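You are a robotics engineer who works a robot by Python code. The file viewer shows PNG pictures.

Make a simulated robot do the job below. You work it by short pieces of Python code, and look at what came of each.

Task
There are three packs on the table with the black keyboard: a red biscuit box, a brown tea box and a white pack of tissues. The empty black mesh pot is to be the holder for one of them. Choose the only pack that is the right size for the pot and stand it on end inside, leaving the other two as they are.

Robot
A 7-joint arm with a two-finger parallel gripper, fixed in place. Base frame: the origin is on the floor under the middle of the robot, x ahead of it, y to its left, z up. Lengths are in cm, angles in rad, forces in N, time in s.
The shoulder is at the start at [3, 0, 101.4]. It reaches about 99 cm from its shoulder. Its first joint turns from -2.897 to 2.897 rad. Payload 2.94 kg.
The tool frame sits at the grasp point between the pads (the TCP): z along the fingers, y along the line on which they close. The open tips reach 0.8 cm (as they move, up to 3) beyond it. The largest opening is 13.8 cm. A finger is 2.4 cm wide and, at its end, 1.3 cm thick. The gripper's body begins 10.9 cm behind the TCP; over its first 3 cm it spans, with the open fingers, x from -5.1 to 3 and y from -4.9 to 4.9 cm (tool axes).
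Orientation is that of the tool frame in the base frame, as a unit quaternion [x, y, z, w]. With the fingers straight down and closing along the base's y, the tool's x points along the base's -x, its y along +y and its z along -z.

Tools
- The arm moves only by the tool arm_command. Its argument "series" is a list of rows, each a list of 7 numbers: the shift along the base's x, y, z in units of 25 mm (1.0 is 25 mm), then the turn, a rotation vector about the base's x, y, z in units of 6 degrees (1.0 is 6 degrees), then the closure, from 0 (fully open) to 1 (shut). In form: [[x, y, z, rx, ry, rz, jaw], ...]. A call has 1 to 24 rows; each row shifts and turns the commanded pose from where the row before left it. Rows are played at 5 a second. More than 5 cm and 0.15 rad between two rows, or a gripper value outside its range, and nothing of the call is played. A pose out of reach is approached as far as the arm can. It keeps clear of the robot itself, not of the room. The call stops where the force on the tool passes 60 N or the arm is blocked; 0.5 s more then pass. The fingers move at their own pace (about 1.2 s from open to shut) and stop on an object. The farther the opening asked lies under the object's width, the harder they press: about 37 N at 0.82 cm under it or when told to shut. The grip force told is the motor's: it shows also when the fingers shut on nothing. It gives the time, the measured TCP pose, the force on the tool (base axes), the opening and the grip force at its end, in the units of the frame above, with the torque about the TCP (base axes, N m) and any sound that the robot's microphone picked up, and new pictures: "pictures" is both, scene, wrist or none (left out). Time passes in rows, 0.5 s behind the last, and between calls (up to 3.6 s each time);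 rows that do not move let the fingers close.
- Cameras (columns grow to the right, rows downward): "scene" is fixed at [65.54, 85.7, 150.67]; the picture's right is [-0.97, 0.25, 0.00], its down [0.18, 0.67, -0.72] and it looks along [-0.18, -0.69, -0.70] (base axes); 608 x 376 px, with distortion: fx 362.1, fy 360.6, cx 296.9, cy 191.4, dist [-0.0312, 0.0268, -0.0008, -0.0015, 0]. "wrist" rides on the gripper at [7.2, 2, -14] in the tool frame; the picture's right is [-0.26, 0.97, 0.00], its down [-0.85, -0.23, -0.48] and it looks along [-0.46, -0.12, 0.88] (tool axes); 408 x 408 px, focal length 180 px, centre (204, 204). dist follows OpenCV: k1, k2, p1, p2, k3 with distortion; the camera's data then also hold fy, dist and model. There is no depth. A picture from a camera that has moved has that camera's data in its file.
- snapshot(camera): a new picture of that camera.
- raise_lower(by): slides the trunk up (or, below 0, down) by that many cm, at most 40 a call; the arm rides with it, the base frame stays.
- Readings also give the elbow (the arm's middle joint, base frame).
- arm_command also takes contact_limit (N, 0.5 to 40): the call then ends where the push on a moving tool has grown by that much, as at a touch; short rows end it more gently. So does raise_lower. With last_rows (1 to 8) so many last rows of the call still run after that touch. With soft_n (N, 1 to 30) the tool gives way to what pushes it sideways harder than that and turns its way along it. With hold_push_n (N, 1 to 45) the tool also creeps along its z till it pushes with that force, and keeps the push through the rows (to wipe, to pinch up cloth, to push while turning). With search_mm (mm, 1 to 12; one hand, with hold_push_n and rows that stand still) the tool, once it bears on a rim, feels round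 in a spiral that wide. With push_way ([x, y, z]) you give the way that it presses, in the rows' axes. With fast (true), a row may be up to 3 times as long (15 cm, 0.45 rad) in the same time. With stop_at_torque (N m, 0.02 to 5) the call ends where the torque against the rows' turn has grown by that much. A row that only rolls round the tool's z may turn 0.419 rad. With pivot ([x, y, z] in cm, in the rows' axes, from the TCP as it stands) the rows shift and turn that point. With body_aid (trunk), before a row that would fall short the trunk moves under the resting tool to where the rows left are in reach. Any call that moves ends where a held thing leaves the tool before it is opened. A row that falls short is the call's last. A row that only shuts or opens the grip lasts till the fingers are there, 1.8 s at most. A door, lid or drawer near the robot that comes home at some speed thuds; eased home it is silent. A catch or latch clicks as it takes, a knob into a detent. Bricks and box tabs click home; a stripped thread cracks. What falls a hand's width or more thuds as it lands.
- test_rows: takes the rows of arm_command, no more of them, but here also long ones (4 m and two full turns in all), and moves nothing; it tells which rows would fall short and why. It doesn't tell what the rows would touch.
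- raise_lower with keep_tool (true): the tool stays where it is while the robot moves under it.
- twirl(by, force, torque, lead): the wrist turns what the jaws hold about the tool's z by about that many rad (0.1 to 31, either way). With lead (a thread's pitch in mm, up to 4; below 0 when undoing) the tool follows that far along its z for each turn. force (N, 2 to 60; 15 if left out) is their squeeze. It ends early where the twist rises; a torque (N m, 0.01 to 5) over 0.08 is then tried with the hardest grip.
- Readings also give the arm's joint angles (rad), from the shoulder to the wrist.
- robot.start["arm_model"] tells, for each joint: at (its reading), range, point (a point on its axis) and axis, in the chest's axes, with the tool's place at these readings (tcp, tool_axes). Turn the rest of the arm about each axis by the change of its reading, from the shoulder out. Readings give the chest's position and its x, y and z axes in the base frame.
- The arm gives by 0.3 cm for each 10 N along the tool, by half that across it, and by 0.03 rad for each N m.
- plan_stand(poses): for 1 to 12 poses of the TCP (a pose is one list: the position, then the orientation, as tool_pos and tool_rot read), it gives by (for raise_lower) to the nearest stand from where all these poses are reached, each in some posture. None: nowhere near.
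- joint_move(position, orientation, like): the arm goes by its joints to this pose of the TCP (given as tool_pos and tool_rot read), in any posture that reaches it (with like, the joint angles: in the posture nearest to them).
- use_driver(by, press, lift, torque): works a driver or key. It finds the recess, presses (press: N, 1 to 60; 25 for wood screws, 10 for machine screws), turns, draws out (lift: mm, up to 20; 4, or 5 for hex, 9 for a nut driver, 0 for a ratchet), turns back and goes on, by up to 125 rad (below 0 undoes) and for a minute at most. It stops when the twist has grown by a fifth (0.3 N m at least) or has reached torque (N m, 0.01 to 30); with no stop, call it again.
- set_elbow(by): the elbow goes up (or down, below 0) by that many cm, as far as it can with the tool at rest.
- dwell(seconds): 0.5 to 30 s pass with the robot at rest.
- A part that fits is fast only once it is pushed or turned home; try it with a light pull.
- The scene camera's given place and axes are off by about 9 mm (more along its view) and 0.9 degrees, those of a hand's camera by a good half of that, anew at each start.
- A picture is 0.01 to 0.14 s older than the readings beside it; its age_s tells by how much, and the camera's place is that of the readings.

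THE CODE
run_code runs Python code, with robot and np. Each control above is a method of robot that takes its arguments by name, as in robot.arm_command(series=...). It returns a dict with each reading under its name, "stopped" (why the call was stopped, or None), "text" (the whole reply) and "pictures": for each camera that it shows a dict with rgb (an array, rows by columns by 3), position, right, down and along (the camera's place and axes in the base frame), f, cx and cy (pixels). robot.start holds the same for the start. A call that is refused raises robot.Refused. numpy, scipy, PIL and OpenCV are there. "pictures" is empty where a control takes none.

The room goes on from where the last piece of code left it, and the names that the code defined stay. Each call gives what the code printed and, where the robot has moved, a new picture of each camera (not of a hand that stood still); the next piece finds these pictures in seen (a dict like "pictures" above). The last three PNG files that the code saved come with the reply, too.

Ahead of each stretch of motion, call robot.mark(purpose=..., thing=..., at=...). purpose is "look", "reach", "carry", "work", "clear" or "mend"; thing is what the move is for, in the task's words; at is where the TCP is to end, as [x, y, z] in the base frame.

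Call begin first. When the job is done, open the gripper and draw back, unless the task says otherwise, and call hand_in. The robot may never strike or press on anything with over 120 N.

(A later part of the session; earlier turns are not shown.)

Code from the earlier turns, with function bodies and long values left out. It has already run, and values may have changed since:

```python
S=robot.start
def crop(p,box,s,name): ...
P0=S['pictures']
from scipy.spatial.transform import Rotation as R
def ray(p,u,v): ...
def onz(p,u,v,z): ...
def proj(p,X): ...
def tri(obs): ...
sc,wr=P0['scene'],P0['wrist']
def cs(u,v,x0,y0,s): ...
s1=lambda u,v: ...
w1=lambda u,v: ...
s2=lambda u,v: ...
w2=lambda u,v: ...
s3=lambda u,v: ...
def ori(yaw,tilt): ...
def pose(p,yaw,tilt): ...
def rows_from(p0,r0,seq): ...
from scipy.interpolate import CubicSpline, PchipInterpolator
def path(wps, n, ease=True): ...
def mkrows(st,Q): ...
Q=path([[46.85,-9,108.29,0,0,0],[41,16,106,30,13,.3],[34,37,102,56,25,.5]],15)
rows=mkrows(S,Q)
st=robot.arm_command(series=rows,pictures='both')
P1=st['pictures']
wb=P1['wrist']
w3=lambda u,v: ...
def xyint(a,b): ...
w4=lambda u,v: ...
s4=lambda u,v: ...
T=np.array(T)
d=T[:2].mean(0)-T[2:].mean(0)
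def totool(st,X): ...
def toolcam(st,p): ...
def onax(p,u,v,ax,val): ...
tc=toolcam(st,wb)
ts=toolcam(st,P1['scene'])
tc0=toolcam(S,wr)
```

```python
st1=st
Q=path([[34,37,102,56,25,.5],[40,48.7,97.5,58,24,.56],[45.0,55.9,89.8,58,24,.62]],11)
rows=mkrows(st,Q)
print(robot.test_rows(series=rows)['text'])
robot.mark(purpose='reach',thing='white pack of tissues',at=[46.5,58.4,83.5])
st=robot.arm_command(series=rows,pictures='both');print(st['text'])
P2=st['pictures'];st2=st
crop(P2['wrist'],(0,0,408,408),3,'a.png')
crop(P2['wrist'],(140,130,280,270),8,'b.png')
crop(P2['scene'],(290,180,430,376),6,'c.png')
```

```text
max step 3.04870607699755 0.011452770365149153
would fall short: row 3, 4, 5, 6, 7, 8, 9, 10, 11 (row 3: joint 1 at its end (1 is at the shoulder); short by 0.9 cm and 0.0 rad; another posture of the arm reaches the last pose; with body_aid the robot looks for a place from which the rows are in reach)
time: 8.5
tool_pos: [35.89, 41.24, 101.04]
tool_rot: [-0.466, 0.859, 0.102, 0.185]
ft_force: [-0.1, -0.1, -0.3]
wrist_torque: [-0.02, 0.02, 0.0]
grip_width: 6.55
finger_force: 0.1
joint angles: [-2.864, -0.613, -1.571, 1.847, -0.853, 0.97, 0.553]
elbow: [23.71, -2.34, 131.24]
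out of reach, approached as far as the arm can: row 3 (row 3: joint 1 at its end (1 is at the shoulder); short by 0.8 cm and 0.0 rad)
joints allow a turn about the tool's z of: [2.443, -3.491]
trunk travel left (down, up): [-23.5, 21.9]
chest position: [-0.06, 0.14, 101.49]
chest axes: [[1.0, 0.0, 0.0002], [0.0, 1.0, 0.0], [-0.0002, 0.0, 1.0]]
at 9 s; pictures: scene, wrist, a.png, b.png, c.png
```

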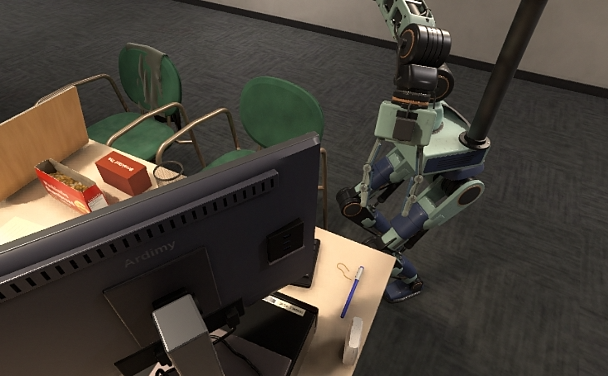

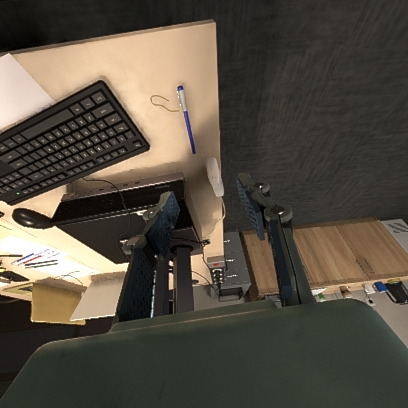

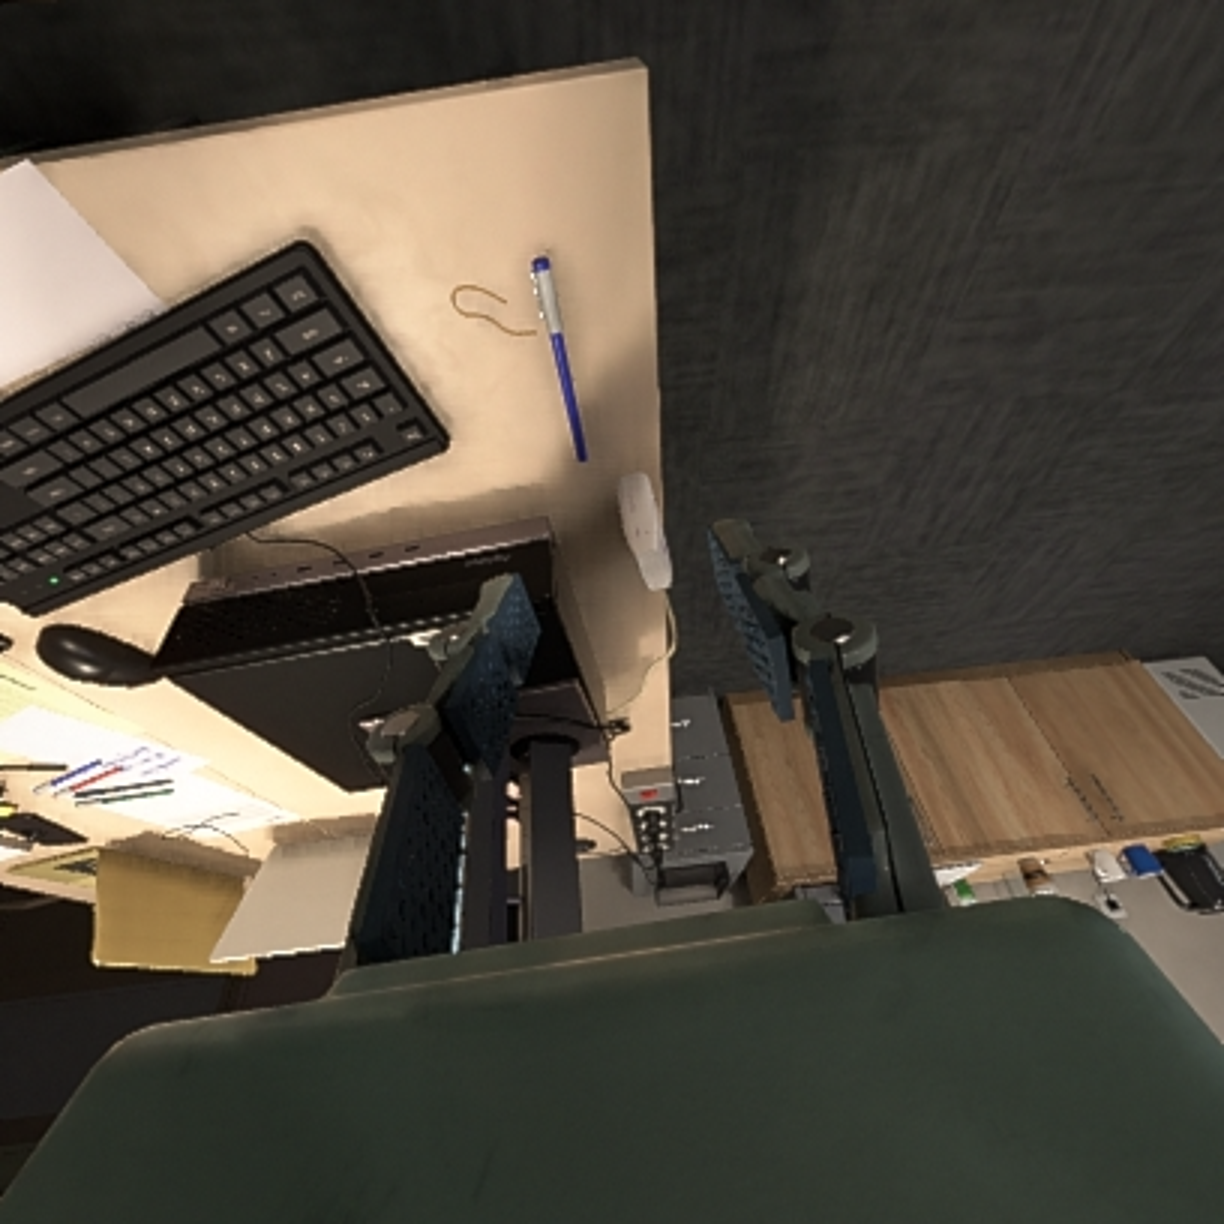

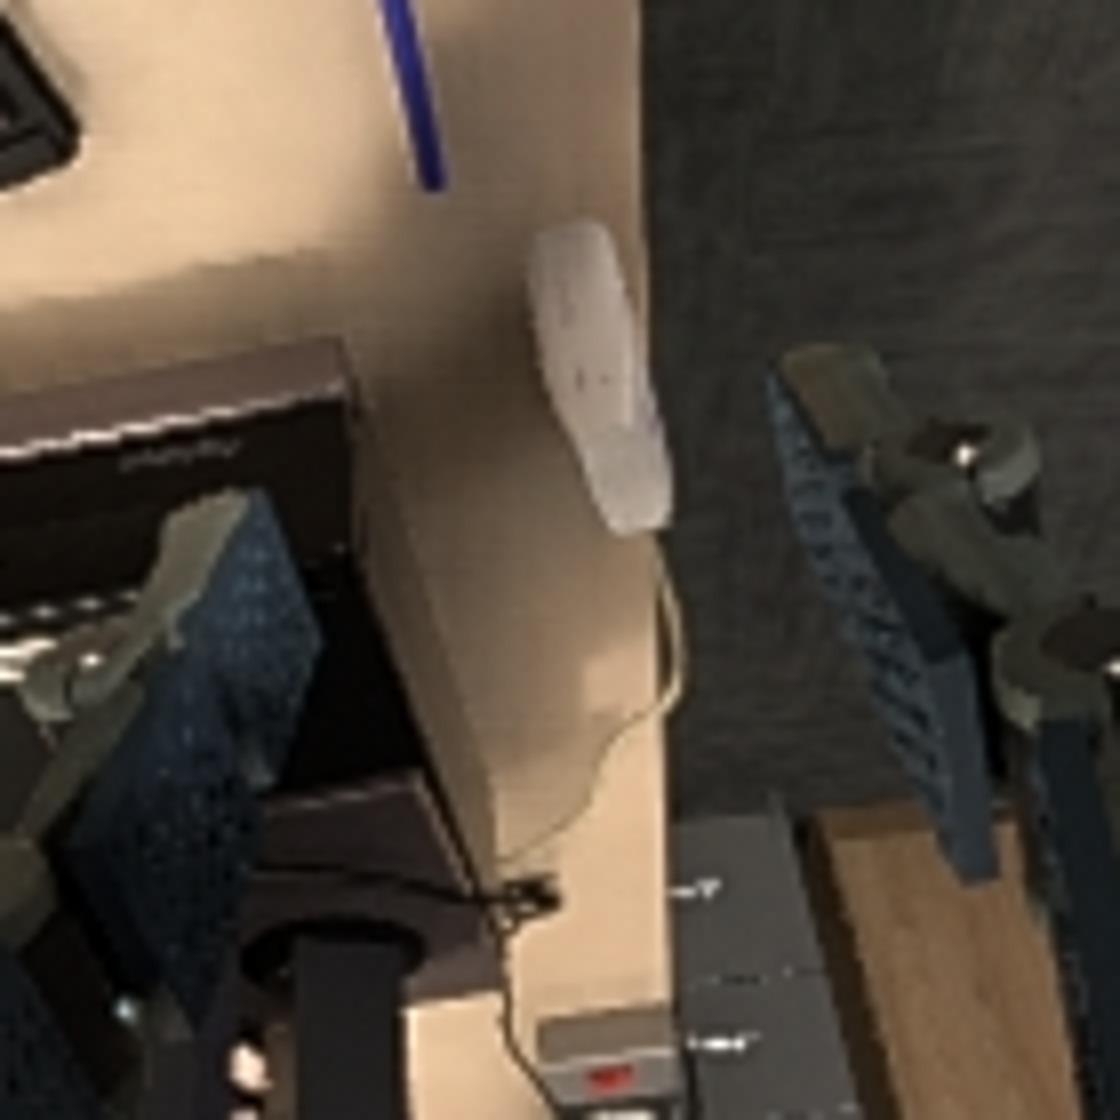

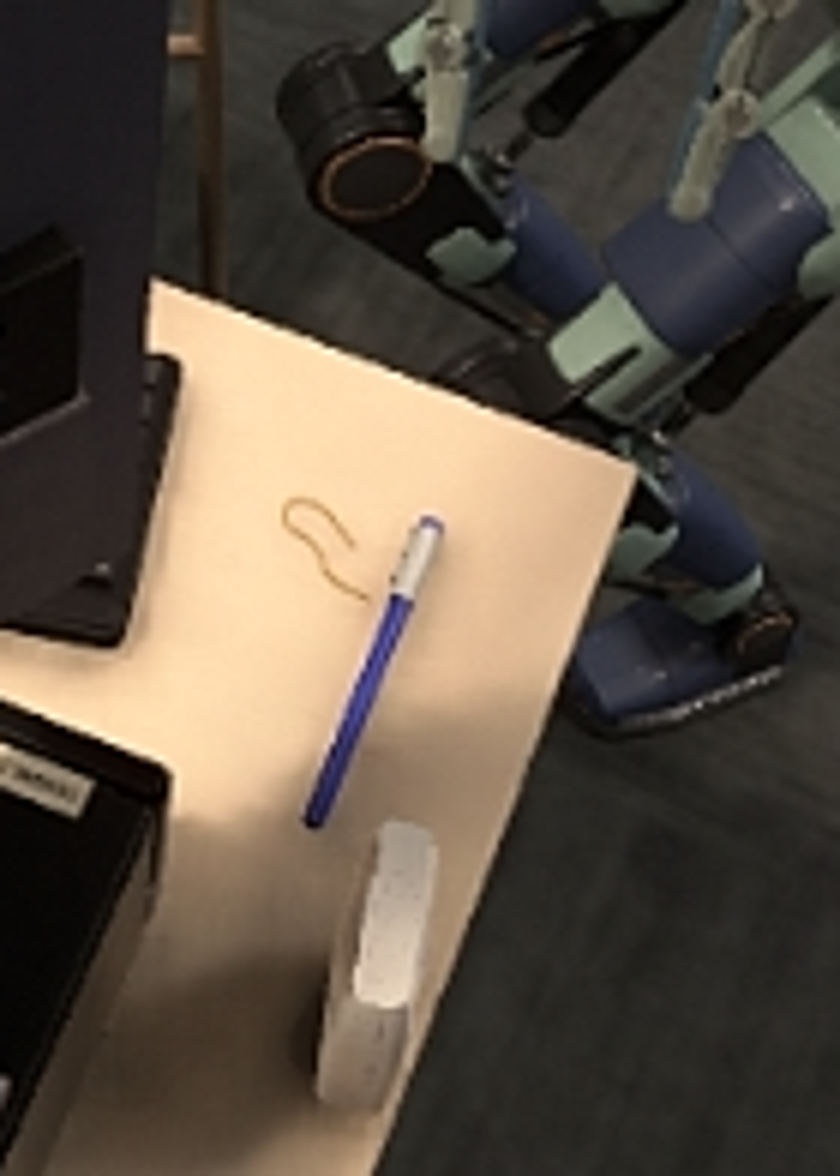

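```python
from scipy.optimize import least_squares
AM=S['arm_model']
def fk(q,chest=np.array([-0.05,0.14,101.49])):
    Rm=np.eye(3);t=np.zeros(3);pts=[]
    for i in range(7):
        p=np.array(AM['point'][i]);a=np.array(AM['axis'][i]);a=a/np.linalg.norm(a)
        pts.append(Rm@p+t+chest)
        Ri=R.from_rotvec(a*(q[i]-AM['at'][i])).as_matrix()
        t=t+Rm@(p-Ri@p);Rm=Rm@Ri
    return Rm@np.array(AM['tcp'])+t+chest,R.from_matrix(Rm@np.array(AM['tool_axes']).T),np.array(pts)
qc=np.array(st['joint angles']);print(fk(qc)[0],st['tool_pos'])
def ik(p,r,q0,q3=0):
    def f(q):
        a,b,_=fk(q);return np.r_[a-p,30*(b*r.inv()).as_rotvec(),5*(q[2]-q3)]
    s=least_squares(f,q0);return s.x,s.cost
mon=np.array([52.4,47.3])
for tgt in [(38,45.5,99),(40,48.7,97.5),(45,55.9,89.8)]:
  for q3 in (0,):
    qt,c=ik(np.array(tgt),ori(58,24),[-.9,.3,0,1.5,0,.9,0],q3);print(tgt,qt,c)
    for s in np.linspace(0,1,9):
        p,r,pts=fk(qc+(qt-qc)*s)
        ax=[p+r.apply([0,0,z]) for z in (3,0,-5,-11,-18,-27)]
        print('  ',p,r.apply([0,0,1]),r.apply([0,1,0]),pts[3],'mon',min(np.linalg.norm(a[:2]-mon) for a in ax).round(1))
```

```text
[ 35.9   41.5  101.05] [35.89, 41.24, 101.04]
(38, 45.5, 99) [-0.89  0.27 -0.    1.72  0.07  0.73 -0.17] 7.1190102390314e-27
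   [ 35.9   41.5  101.05] [ 0.22  0.35 -0.91] [-0.84  0.55  0.  ] [ 23.81  -2.24 130.94] mon 16.5
   [ 36.69  39.97 108.31] [ 0.3   0.42 -0.86] [-0.83  0.56 -0.01] [ 19.12  -5.34 133.37] mon 16.0
   [ 36.21  39.12 113.5 ] [ 0.36  0.46 -0.81] [-0.82  0.57 -0.05] [ 14.12  -6.32 135.27] mon 16.6
   [ 35.18  39.38 116.18] [ 0.42  0.46 -0.78] [-0.82  0.57 -0.1 ] [  9.64  -5.29 136.61] mon 17.3
   [ 34.39  40.62 116.23] [ 0.44  0.44 -0.78] [-0.82  0.55 -0.15] [  6.36  -2.64 137.38] mon 17.5
   [ 34.33  42.35 113.88] [ 0.44  0.41 -0.8 ] [-0.83  0.53 -0.18] [  4.8    0.99 137.6 ] mon 17.2
   [ 35.09  43.97 109.67] [ 0.39  0.37 -0.84] [-0.84  0.52 -0.17] [  5.18   4.85 137.28] mon 16.3
   [ 36.43  45.04 104.39] [ 0.32  0.34 -0.88] [-0.85  0.52 -0.11] [  7.41   8.18 136.46] mon 15.1
   [38.  45.5 99. ] [ 0.22  0.34 -0.91] [-0.85  0.53  0.  ] [ 11.17  10.27 135.22] mon 13.8
(40, 48.7, 97.5) [-0.9   0.39 -0.    1.61  0.07  0.73 -0.16] 6.961806207320787e-27
   [ 35.9   41.5  101.05] [ 0.22  0.35 -0.91] [-0.84  0.55  0.  ] [ 23.81  -2.24 130.94] mon 16.5
   [ 36.97  40.22 109.07] [ 0.31  0.42 -0.85] [-0.82  0.57 -0.02] [ 18.74  -5.09 133.6 ] mon 15.6
   [ 36.54  39.74 114.78] [ 0.39  0.46 -0.8 ] [-0.81  0.58 -0.07] [ 13.46  -5.63 135.61] mon 15.9
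   [ 35.5   40.52 117.66] [ 0.45  0.46 -0.77] [-0.81  0.57 -0.13] [  8.87  -4.   136.92] mon 16.5
   [ 34.77  42.42 117.54] [ 0.48  0.44 -0.76] [-0.81  0.56 -0.19] [  5.76  -0.71 137.53] mon 16.6
   [ 34.96  44.78 114.67] [ 0.47  0.4  -0.79] [-0.82  0.53 -0.21] [  4.63   3.52 137.46] mon 16.1
   [ 36.12  46.87 109.72] [ 0.42  0.36 -0.83] [-0.83  0.52 -0.2 ] [  5.68   7.81 136.73] mon 15.0
   [ 37.93  48.19 103.62] [ 0.33  0.34 -0.88] [-0.85  0.51 -0.12] [  8.75  11.29 135.4 ] mon 13.6
   [40.  48.7 97.5] [ 0.22  0.34 -0.91] [-0.85  0.53  0.  ] [ 13.37  13.24 133.55] mon 12.0
(45, 55.9, 89.8) [-0.91  0.7   0.    1.32  0.07  0.7  -0.14] 2.311767860550858e-28
   [ 35.9   41.5  101.05] [ 0.22  0.35 -0.91] [-0.84  0.55  0.  ] [ 23.81  -2.24 130.94] mon 16.5
   [ 37.59  40.94 111.06] [ 0.36  0.43 -0.83] [-0.81  0.58 -0.04] [ 17.64  -4.44 134.22] mon 14.6
   [ 37.05  41.54 118.08] [ 0.46  0.46 -0.75] [-0.79  0.6  -0.12] [ 11.52  -3.72 136.41] mon 14.6
   [ 35.75  43.95 121.17] [ 0.54  0.46 -0.71] [-0.78  0.58 -0.21] [  6.65  -0.41 137.46] mon 15.2
   [ 35.16  47.74 120.04] [ 0.56  0.43 -0.71] [-0.78  0.55 -0.29] [  4.01   4.69 137.35] mon 15.6
   [ 36.11  51.74 115.1 ] [ 0.54  0.39 -0.74] [-0.8   0.51 -0.32] [  4.12  10.47 136.13] mon 15.7
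   [ 38.5   54.72 107.39] [ 0.48  0.35 -0.81] [-0.83  0.48 -0.28] [  7.01  15.71 133.88] mon 15.1
   [41.65 56.06 98.42] [ 0.36  0.32 -0.87] [-0.86  0.49 -0.17] [ 12.2   19.32 130.72] mon 13.7
   [45.  55.9 89.8] [ 0.22  0.34 -0.91] [-0.85  0.53 -0.  ] [ 18.83  20.5  126.81] mon 10.9
at 9 s; pictures: none, as the robot has not moved
```

```python
tgt=[40,48.7,97.5]
qt,c=ik(np.array(tgt),ori(58,24),[-.9,.3,0,1.5,0,.9,0],0)
robot.mark(purpose='mend',thing='white pack of tissues',at=tgt)
st=robot.joint_move(position=tgt,orientation=[float(x) for x in ori(58,24).as_quat()],like=[float(x) for x in qt]);print(st['text'])
st3=st
```

```text
time: 14.1
tool_pos: [40.02, 48.77, 97.54]
tool_rot: [-0.475, 0.855, 0.099, 0.182]
ft_force: [-0.5, -0.7, -0.5]
wrist_torque: [0.0, 0.02, 0.01]
grip_width: 6.55
finger_force: 0.1
joint angles: [-0.878, 0.391, 0.033, 1.597, 0.044, 0.74, -0.134]
elbow: [13.8, 13.16, 133.34]
trunk travel left (down, up): [-23.5, 21.9]
chest position: [-0.05, 0.15, 101.54]
chest axes: [[1.0, 0.0, -0.0001], [0.0, 1.0, -0.0001], [0.0001, 0.0001, 1.0]]
at 14 s; pictures: scene, wrist
```

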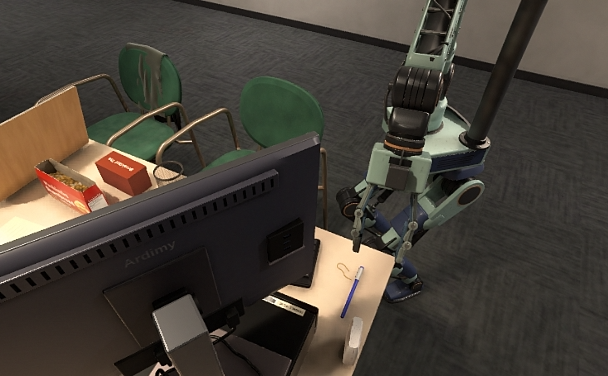

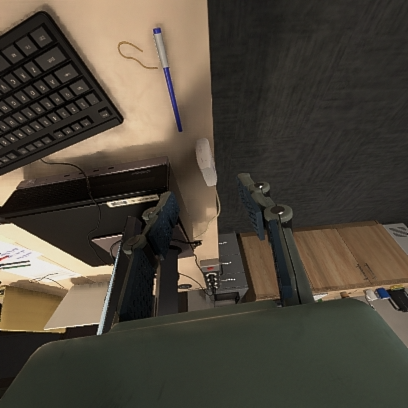

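```python
P3=dict(seen)
def go(Q,**kw):
    global st
    rows=mkrows(st,Q)
    t=robot.test_rows(series=rows)['text'];print(t)
    assert t.startswith('every row')
    st=robot.arm_command(series=rows,pictures='both',**kw);print(st['text'])
    return st
robot.mark(purpose='reach',thing='white pack of tissues',at=[46.5,58.4,83.5])
st4=go(path([[40,48.7,97.5,58,24,.53],[45.0,55.9,89.3,58,24,.64]],7))
P4=st4['pictures']
crop(P4['wrist'],(0,0,408,408),3,'a.png')
crop(P4['wrist'],(140,110,280,250),8,'b.png')
crop(P4['scene'],(290,180,430,376),6,'c.png')
```

```text
max step 2.1444469397411132 0.004041947985110553
every row is in reach
time: 15.9
tool_pos: [45.05, 55.98, 89.14]
tool_rot: [-0.474, 0.856, 0.103, 0.181]
ft_force: [0.3, 0.4, 0.3]
wrist_torque: [-0.03, 0.01, -0.01]
grip_width: 5.0
finger_force: 0.0
joint angles: [-0.885, 0.707, 0.037, 1.325, 0.035, 0.691, -0.126]
elbow: [19.42, 20.27, 126.38]
joints allow a turn about the tool's z of: [3.665, -3.491]
trunk travel left (down, up): [-23.5, 21.9]
chest position: [-0.05, 0.15, 101.54]
chest axes: [[1.0, 0.0, 0.0], [0.0, 1.0, -0.0001], [0.0, 0.0001, 1.0]]
at 16 s; pictures: scene, wrist, a.png, b.png, c.png
```

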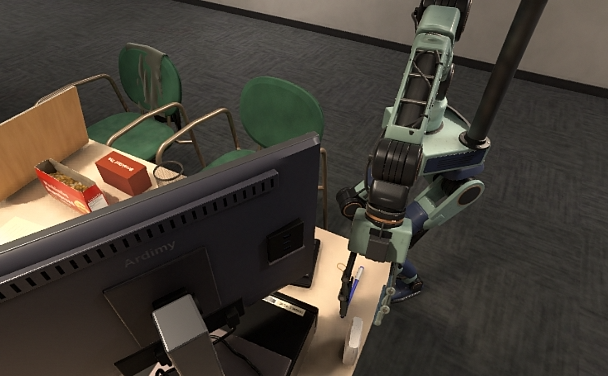

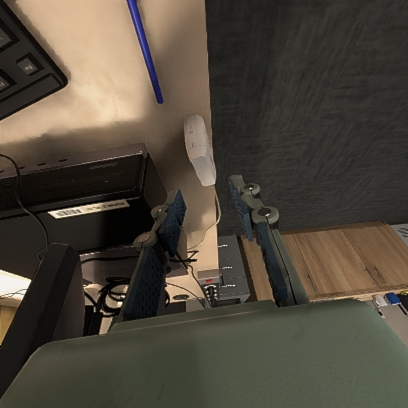

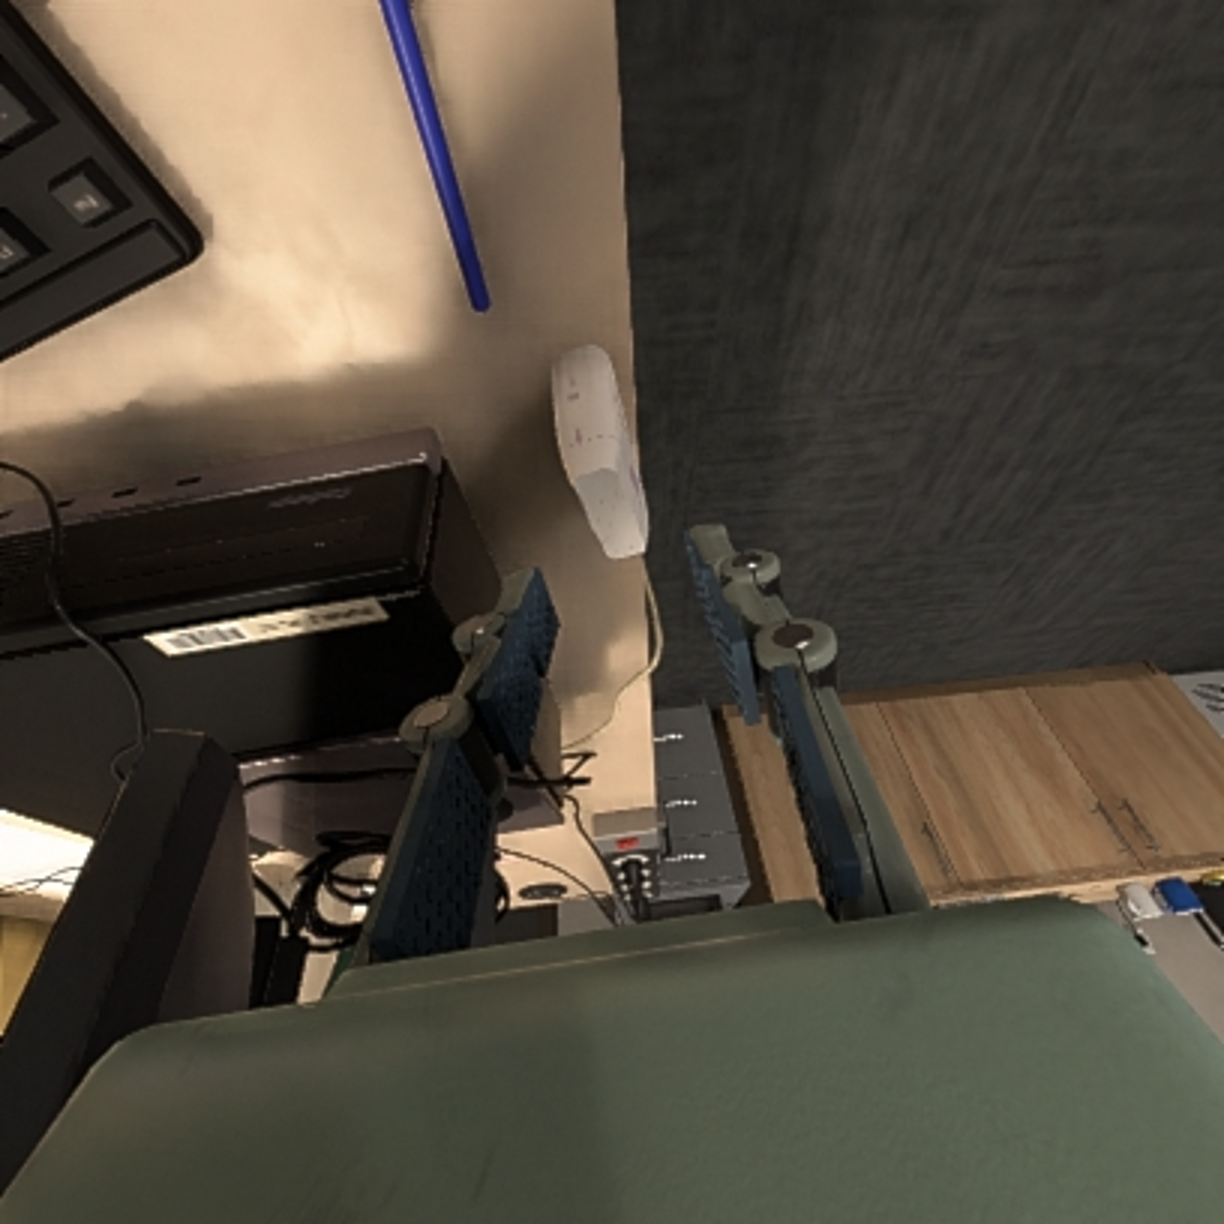

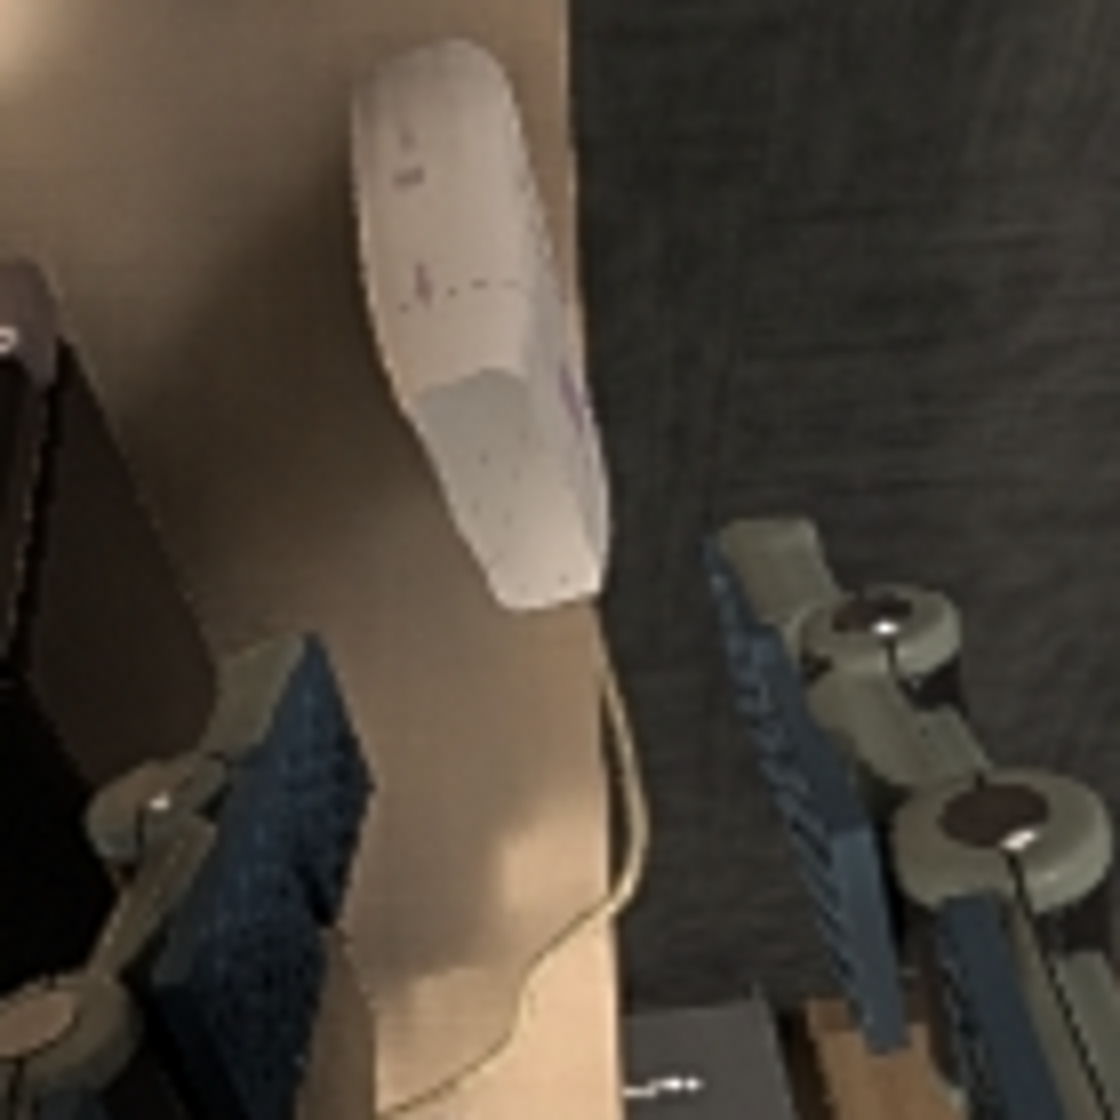

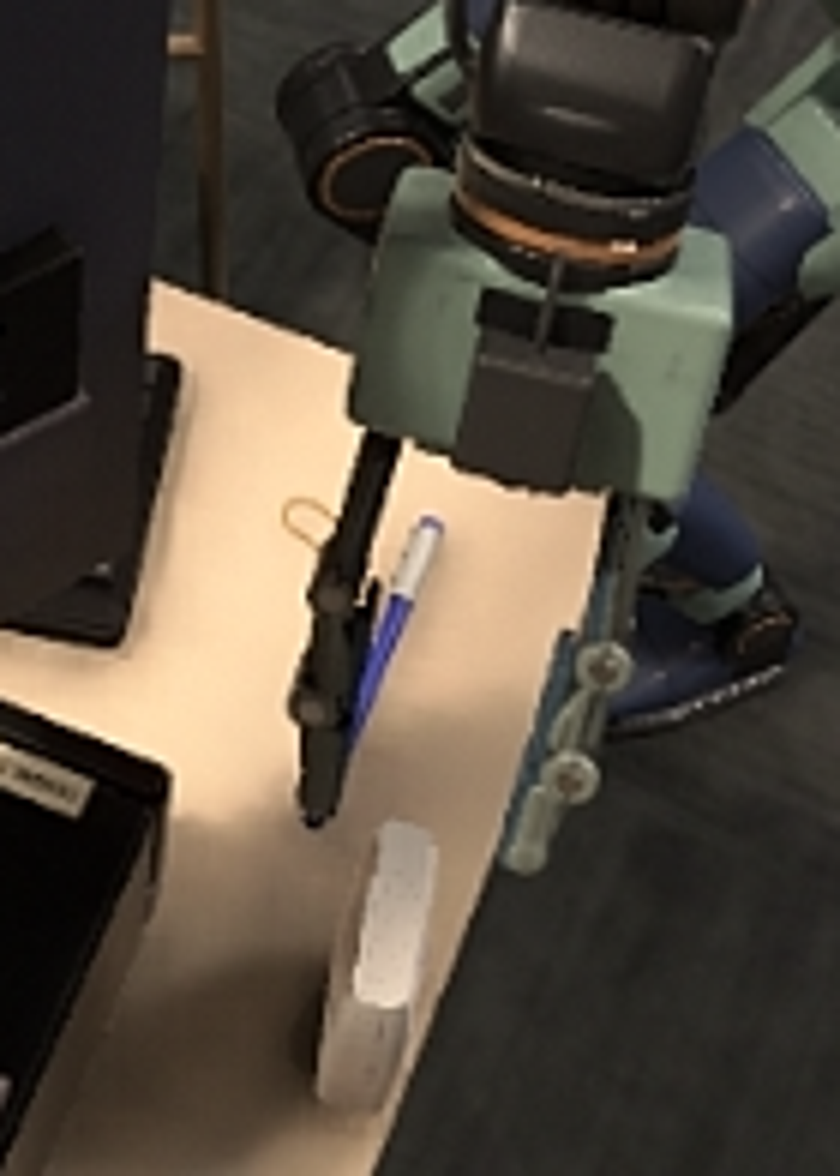

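```python
crop(P3['wrist'],(0,0,408,408),3,'a.png')
crop(P0['wrist'],(240,215,300,275),18,'b.png')
crop(P0['scene'],(145,152,195,192),20,'c.png')
```

```text
at 16 s; pictures: a.png, b.png, c.png
```

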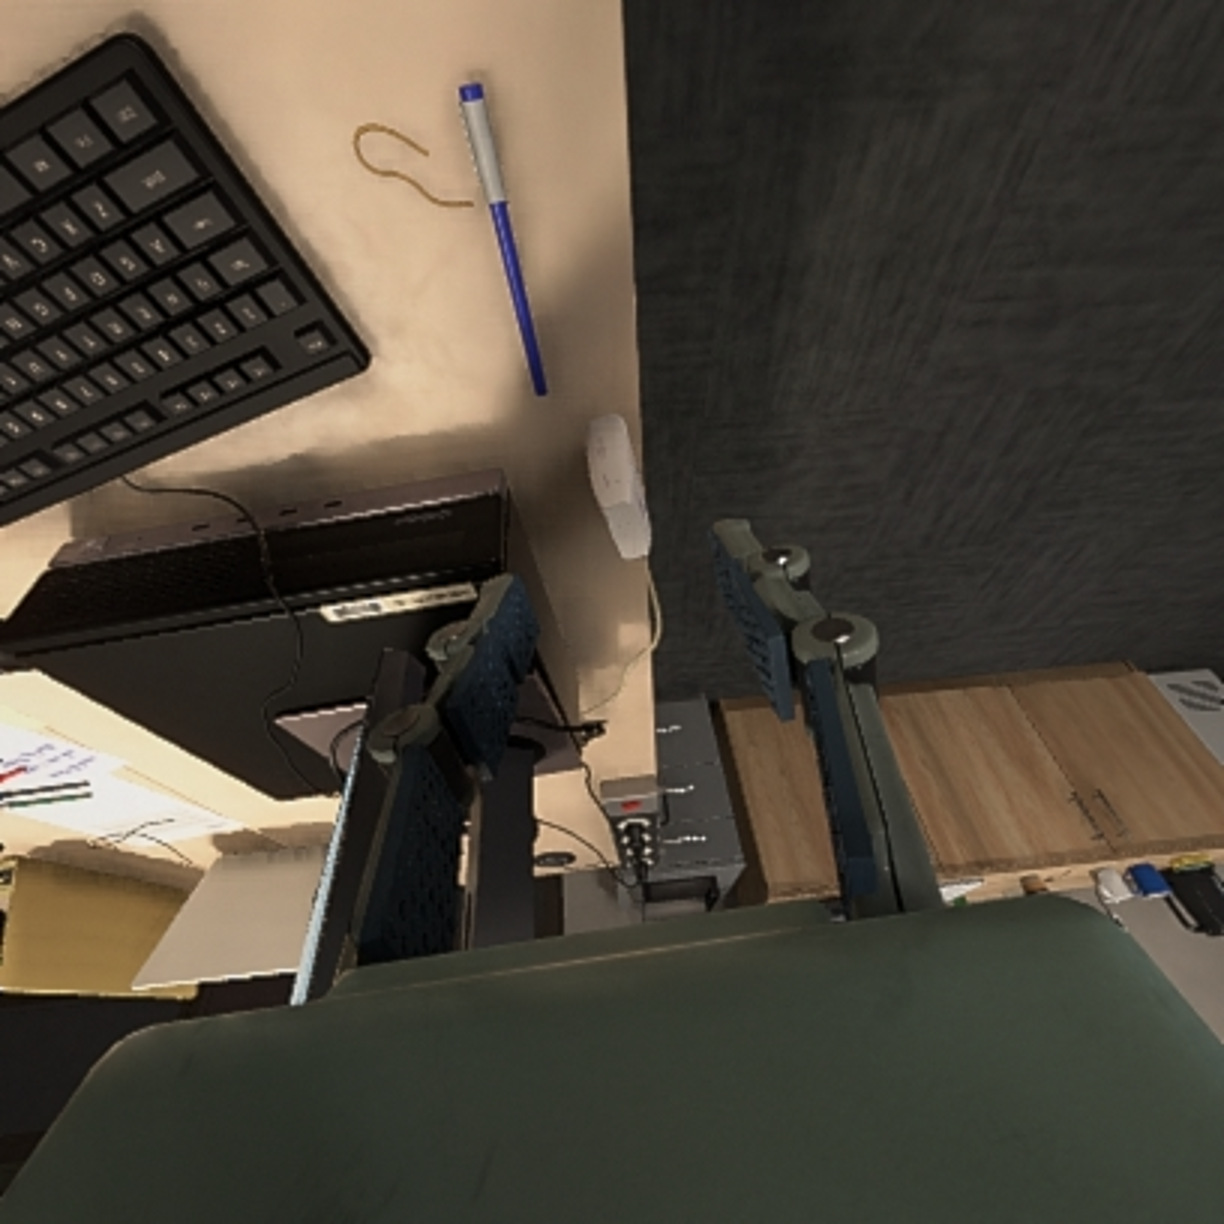

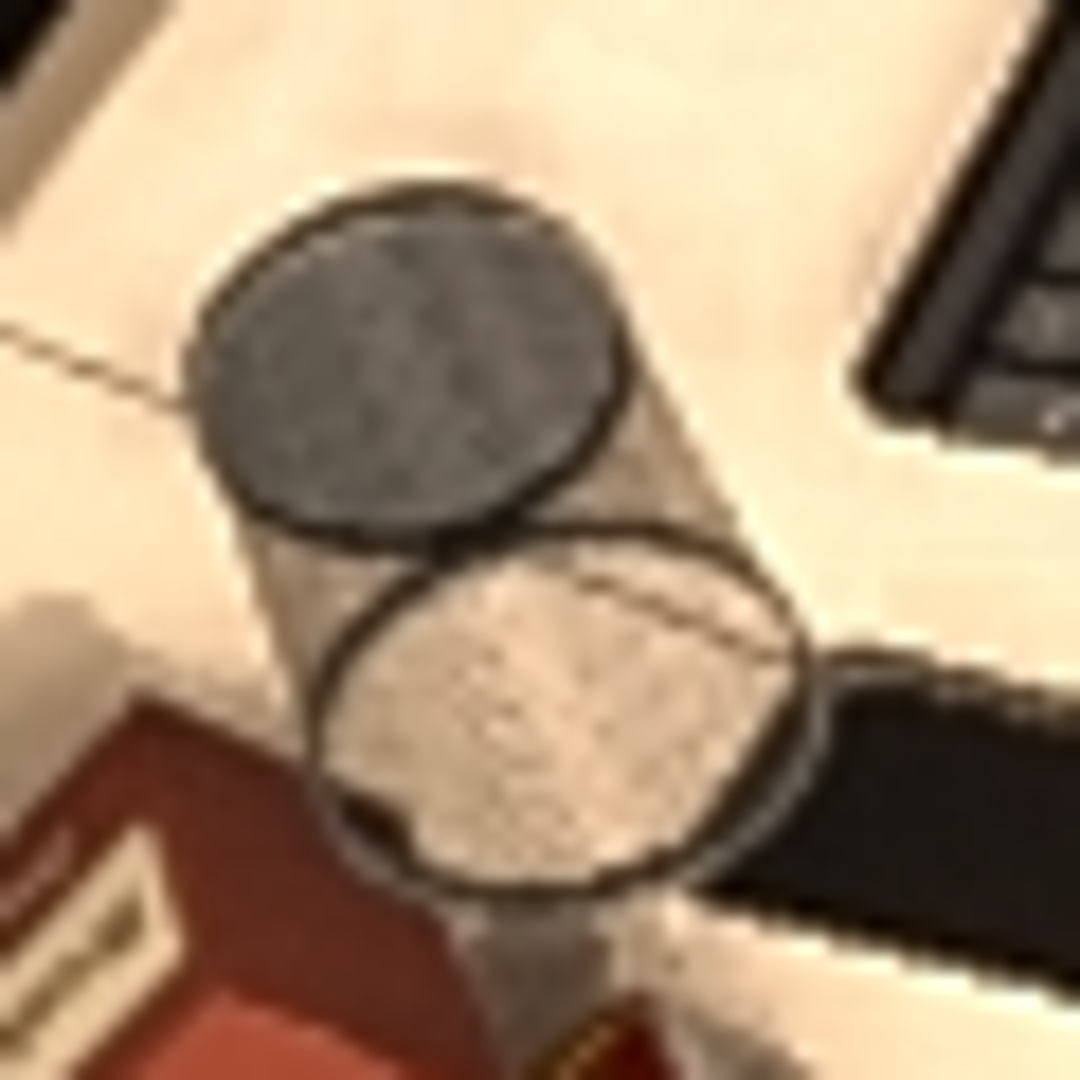

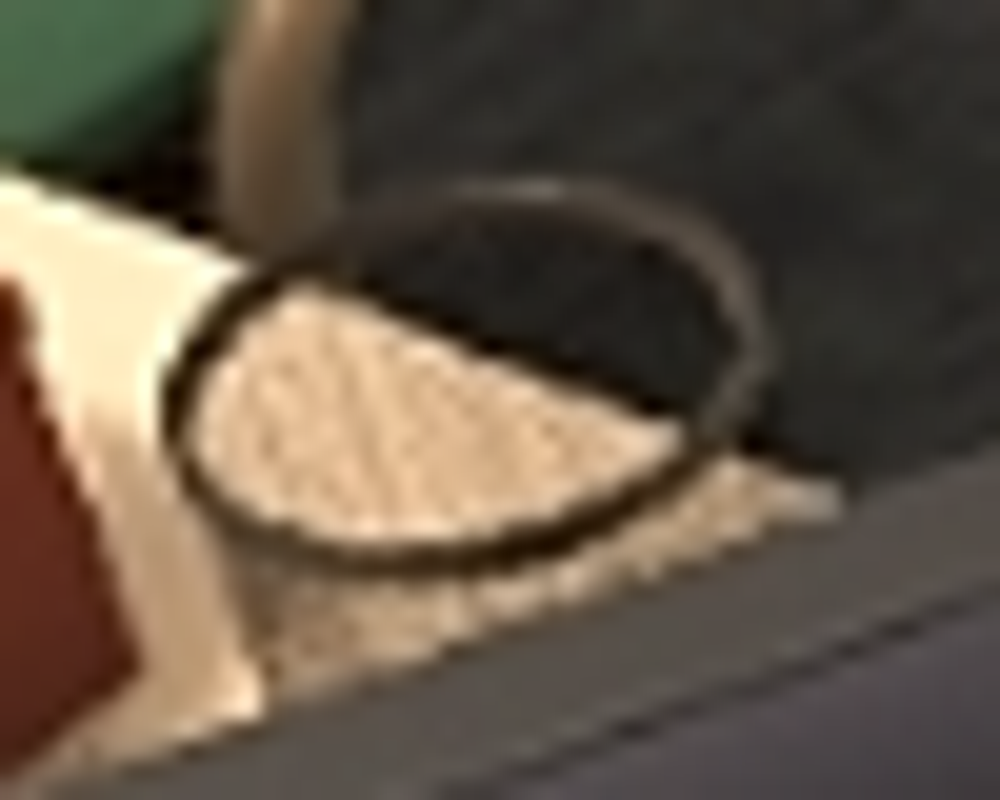

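```python
wc,wd,we=P2['wrist'],P3['wrist'],P4['wrist']
wC=lambda u,v:(wc,*cs(u,v,0,0,3)); wD=lambda u,v:(wd,*cs(u,v,0,0,3)); wE=lambda u,v:(we,*cs(u,v,0,0,3))
wC8=lambda u,v:(wc,*cs(u,v,140,130,8)); wE8=lambda u,v:(we,*cs(u,v,140,110,8))
s5=lambda u,v:(sc,*cs(u,v,290,180,6))
w0=lambda u,v:(wr,*cs(u,v,0,140,3))
F={'corner':[s2(877,288),w3(676,166),wC(647,69)],
'pentip':[s2(552,645),w3(611,490),wC(583,461),wD(542,394),wE(483,309)],
'penmid':[s2(642,417),w3(590,384),wC(557,334),wD(498,203)],
'band':[s2(610,418),w3(569,381),wC(535,333),wD(472,204)],
'band2':[s2(595,368),w3(545,358),wC(506,302),wD(428,154)],
'paper':[w2(328,618),w3(141,256),wC(27,160)],
'kb2':[s2(358,464),w3(490,481),wC(448,446),wD(369,365),wE(201,252)],
'kb':[s2(418,178),w2(600,416),w3(376,313),wC(304,241),wD(130,35)],
'label':[s2(335,602),wD(472,584),wE(377,598)],
'label2':[s2(318,638),wD(477,598),wE(388,617)],
'label3':[s2(73,540),wD(333,621),wE(165,656)],
'teaa':[s1(728,333),w1(490,480)],'teab':[s1(638,394),w1(592,520)],'teac':[s1(567,256),w1(350,622)],'teabot':[s1(760,428),w1(468,383)],'pot':[s1(841,355),w1(608,386)],
'pfar':[s3(398,598),w4(432,746),wC8(642,530),wE8(550,604)],
'pnear':[s3(465,168),w4(402,580),wC8(612,424),wE8(472,374)]}
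# finger joints: (state, wrist L, wrist R, scene L, scene R)
J=[(st4,wE8(150,795),wE8(872,610),s5(313,708),s5(572,780)),
   (st4,wE(433,714),wE8(995,812),s5(330,595),s5(603,665)),
   (st1,w3(392,727),w3(840,628),s4(195,612),s4(550,690)),
   (S,w0(197,406),w0(1112,223),None,None),(S,w0(303,285),w0(962,130),None,None)]
def adj(p,x):
    x=x[:6] if 'dist' in p else x[6:12]
    M=np.c_[p['right'],p['down'],p['along']]
    q=dict(p);q['position']=p['position']+M@x[:3];M=M@R.from_rotvec(x[3:]).as_matrix()
    q['right'],q['down'],q['along']=M.T;return q
def tobase(s,X): return R.from_quat(s['tool_rot']).apply(X)+s['tool_pos']
def BA():
    names=list(F)
    x0=np.r_[np.zeros(12),np.concatenate([tri(F[n])[0] for n in names]),[4,-.5,4,-4.5,5,-4.7,8.5,-6.5,8.5,-2.5],1.3]
    def res(x):
        r=[x[:3]/.6,x[3:6]/.01,x[6:9]/.35,x[9:12]/.006,[(x[-1]-1.3)/.15]]
        for i,n in enumerate(names):
            for p,u,v in F[n]: r.append((proj(adj(p,x),x[12+3*i:15+3*i])[0]-(u,v))/.6)
        k=12+3*len(names)
        for i,(s,*ob) in enumerate(J):
            y,z=x[k+2*i:k+2*i+2]
            for o,X in zip(ob,[(x[-1],-y,z),(x[-1],y,z),(-x[-1],-y,z),(-x[-1],y,z)]):
                if o: r.append((proj(adj(o[0],x),tobase(s,X))[0]-o[1:])/1.2)
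        zs=np.array([x[14+3*names.index(n)]-h for n,h in(('corner',0),('band',.1),('band2',.1),('paper',0.02),('teabot',0))]);r.append((zs-zs.mean())/.1)
        return np.concatenate(r)
    s=least_squares(res,x0,loss='soft_l1');x=s.x
    print(s.cost,len(s.fun),x[:3],np.degrees(x[3:6]),x[6:9],np.degrees(x[9:12]),x[-11:])
    for i,n in enumerate(names):print(n,x[12+3*i:15+3*i])
    return x
X=BA()
A=lambda o:(adj(o[0],X),*o[1:])
for s,p in((S,wr),(st1,wb),(st2,wc),(st3,wd),(st4,we)):print(toolcam(s,p)['position'])
tc=toolcam(st4,adj(we,X))
print('tips',onax(tc,*wE8(315,632)[1:],1,-2.5),onax(tc,*wE8(375,785)[1:],1,-2.5),onax(tc,*wE8(315,632)[1:],0,1.1),onax(tc,*wE8(703,540)[1:],0,1.1))
ts=toolcam(st4,adj(sc,X));print([onax(ts,*s5(*q)[1:],0,-1.2) for q in[(522,875),(500,858),(546,860),(556,810),(599,780)]])
print('bottom',onz(*A(wE8(440,42)),73.8),onz(*A(s3(325,835)),73.8))
```

```text
38.78390526561196 170 [-0.2  -0.19  0.74] [-0.2   0.1  -0.63] [-0.12 -0.31 -0.18] [-0.07  0.04 -0.24] [ 3.93 -0.85  4.   -4.85  4.89 -4.93  8.07 -6.95  7.96 -3.16  1.28]
corner [26.74 38.8  73.66]
pentip [45.86 51.06 74.19]
penmid [39.18 43.01 74.74]
band [40.28 42.18 73.8 ]
band2 [40.01 39.68 73.79]
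paper [49.95 18.26 73.71]
kb2 [50.96 42.13 74.55]
kb [44.39 29.41 74.38]
label [54.7  52.22 83.75]
label2 [55.63 53.19 83.71]
label3 [62.57 46.94 84.32]
teaa [88.05 -4.47 81.19]
teab [92.55  0.43 81.49]
teac [ 97.86 -14.16  81.31]
teabot [88.21 -4.16 73.71]
pot [81.04  1.76 83.13]
pfar [47.82 60.62 81.61]
pnear [44.68 55.61 82.63]
[  7.14   1.73 -14.09]
[  7.26   1.99 -14.23]
[  7.24   1.93 -14.15]
[  7.37   2.   -13.99]
[  7.29   2.01 -14.32]
tips [ 1.12 -2.5   2.72] [-1.37 -2.5   2.96] [ 1.1  -2.52  2.78] [1.1  2.57 2.65]
[array([-1.2 ,  3.38,  3.14]), array([-1.2 ,  2.62,  2.76]), array([-1.2 ,  3.94,  2.36]), array([-1.2 ,  3.84,  0.48]), array([-1.2 ,  4.8 , -0.98])]
bottom [44.29 55.51 73.8 ] [47.93 60.9  73.8 ]
at 16 s; pictures: none, as the robot has not moved
```

```python
g=[46.04,57.9,83.35]
Q=list(path([[45.05,55.95,89.2,58,24,.64],g+[57.5,24,.70]],7))
for j in (.74,.78,.82,.85,.877,.877): Q.append(np.array(g+[57.5,24,j]))
robot.mark(purpose='reach',thing='white pack of tissues',at=g)
st5=go(Q)
P5=st5['pictures']
crop(P5['wrist'],(140,110,280,250),8,'b.png')
crop(P5['scene'],(310,270,410,376),9,'c.png')
```

```text
max step 1.115768645039122 0.004814501025522322
every row is in reach
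time: 19.2
tool_pos: [45.95, 57.78, 83.53]
tool_rot: [-0.471, 0.857, 0.099, 0.183]
ft_force: [0.5, -0.4, 0.5]
mean force: [-0.24, 0.01, -0.01]
wrist_torque: [-0.01, 0.01, -0.02]
grip_width: 1.72
finger_force: 0.1
joint angles: [-0.902, 0.836, 0.028, 1.267, 0.023, 0.62, -0.105]
elbow: [20.94, 22.67, 123.06]
joints allow a turn about the tool's z of: [3.665, -3.491]
trunk travel left (down, up): [-23.5, 21.9]
chest position: [-0.05, 0.14, 101.54]
chest axes: [[1.0, 0.0, 0.0], [0.0, 1.0, 0.0], [0.0, 0.0, 1.0]]
at 19 s; pictures: scene, wrist, b.png, c.png
```

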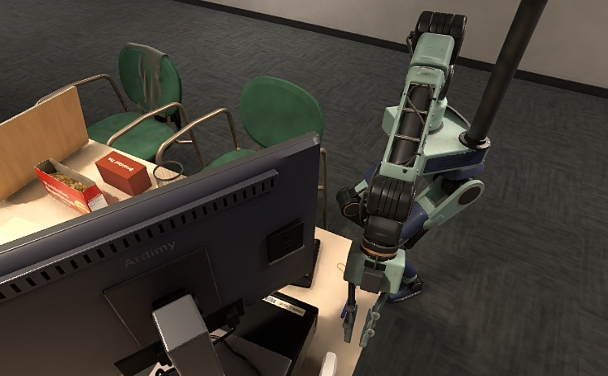

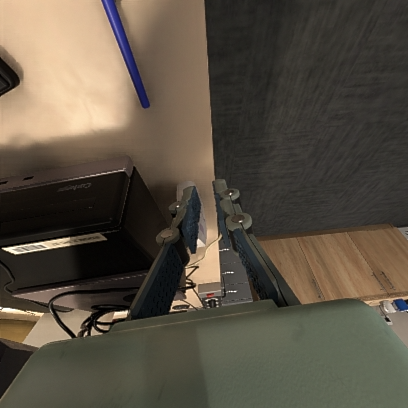

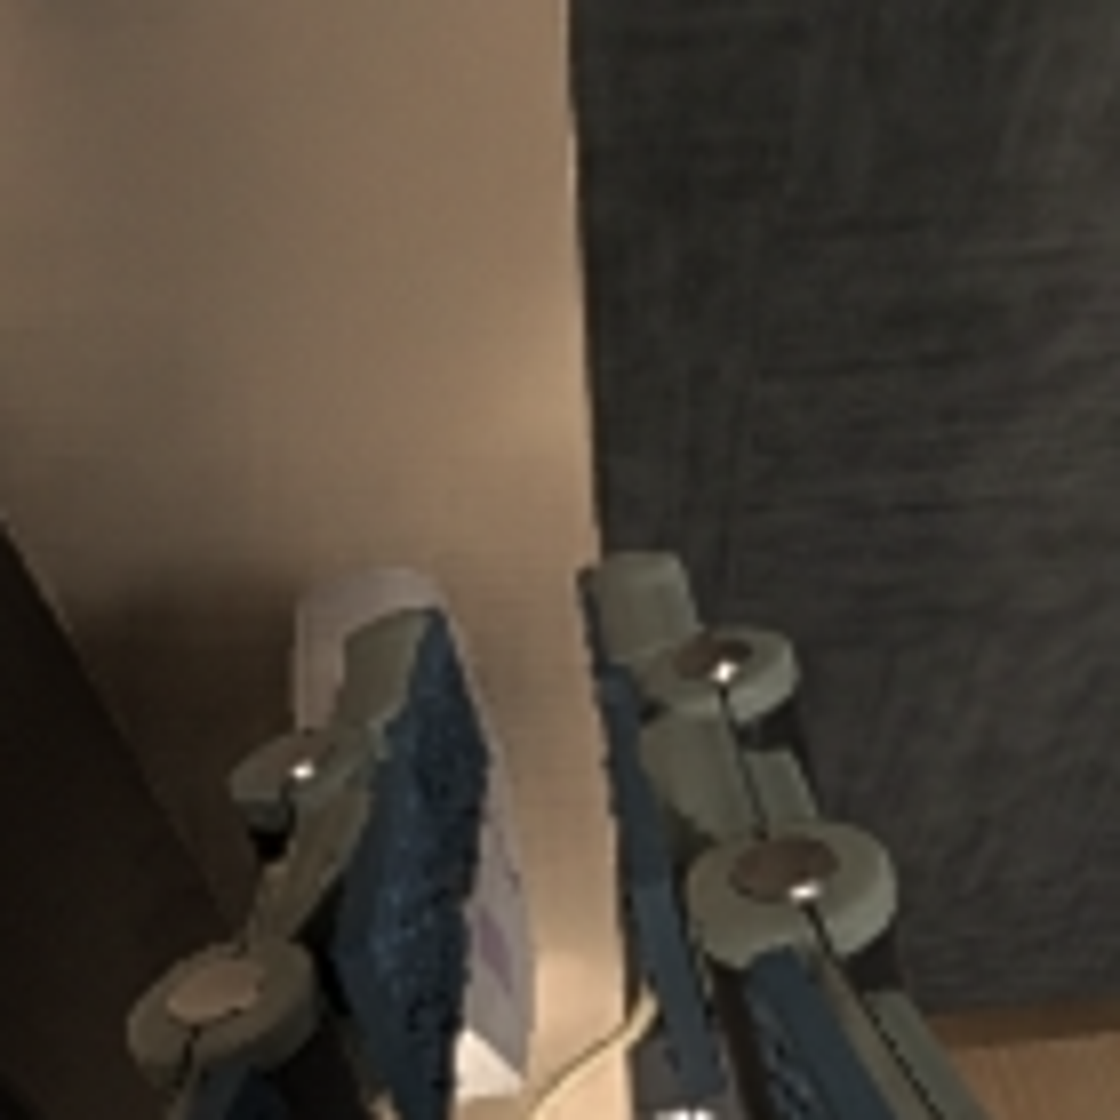

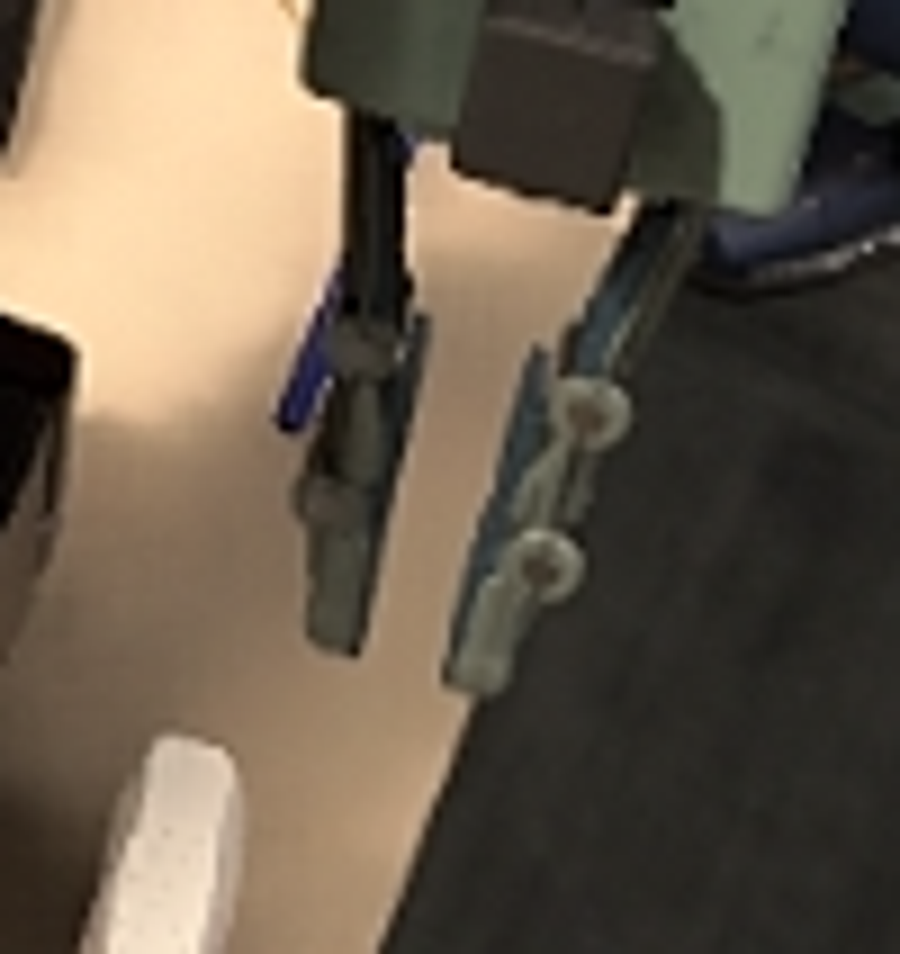

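```python
wf=robot.snapshot(camera='wrist')['pictures']['wrist'];sf=robot.snapshot(camera='scene')['pictures']['scene']
wF8=lambda u,v:(wf,*cs(u,v,140,110,8));s6=lambda u,v:(sc,*cs(u,v,310,270,9))
print('near bottom',onz(*A(wF8(380,568)),73.8))
for z in (81.6,82.6):print(z,'near top',onz(*A(s6(195,740)),z),'mid',onz(*A(s6(152,950)),z),'far R',onz(*A(wF8(522,1088)),z),'old far R',onz(*A(wE8(598,592)),z))
crop(wf,(0,0,408,408),3,'a.png')
crop(wf,(150,160,260,270),10,'b.png')
crop(sf,(230,260,400,376),7,'c.png')
```

```text
near bottom [51.46 60.86 73.8 ]
81.6 near top [51.96 60.45 81.6 ] mid [54.09 64.2  81.6 ] far R [54.54 66.38 81.6 ] old far R [47.17 61.03 81.6 ]
82.6 near top [52.16 60.8  82.6 ] mid [54.26 64.5  82.6 ] far R [53.07 64.81 82.6 ] old far R [46.57 60.17 82.6 ]
at 19 s; pictures: a.png, b.png, c.png
```

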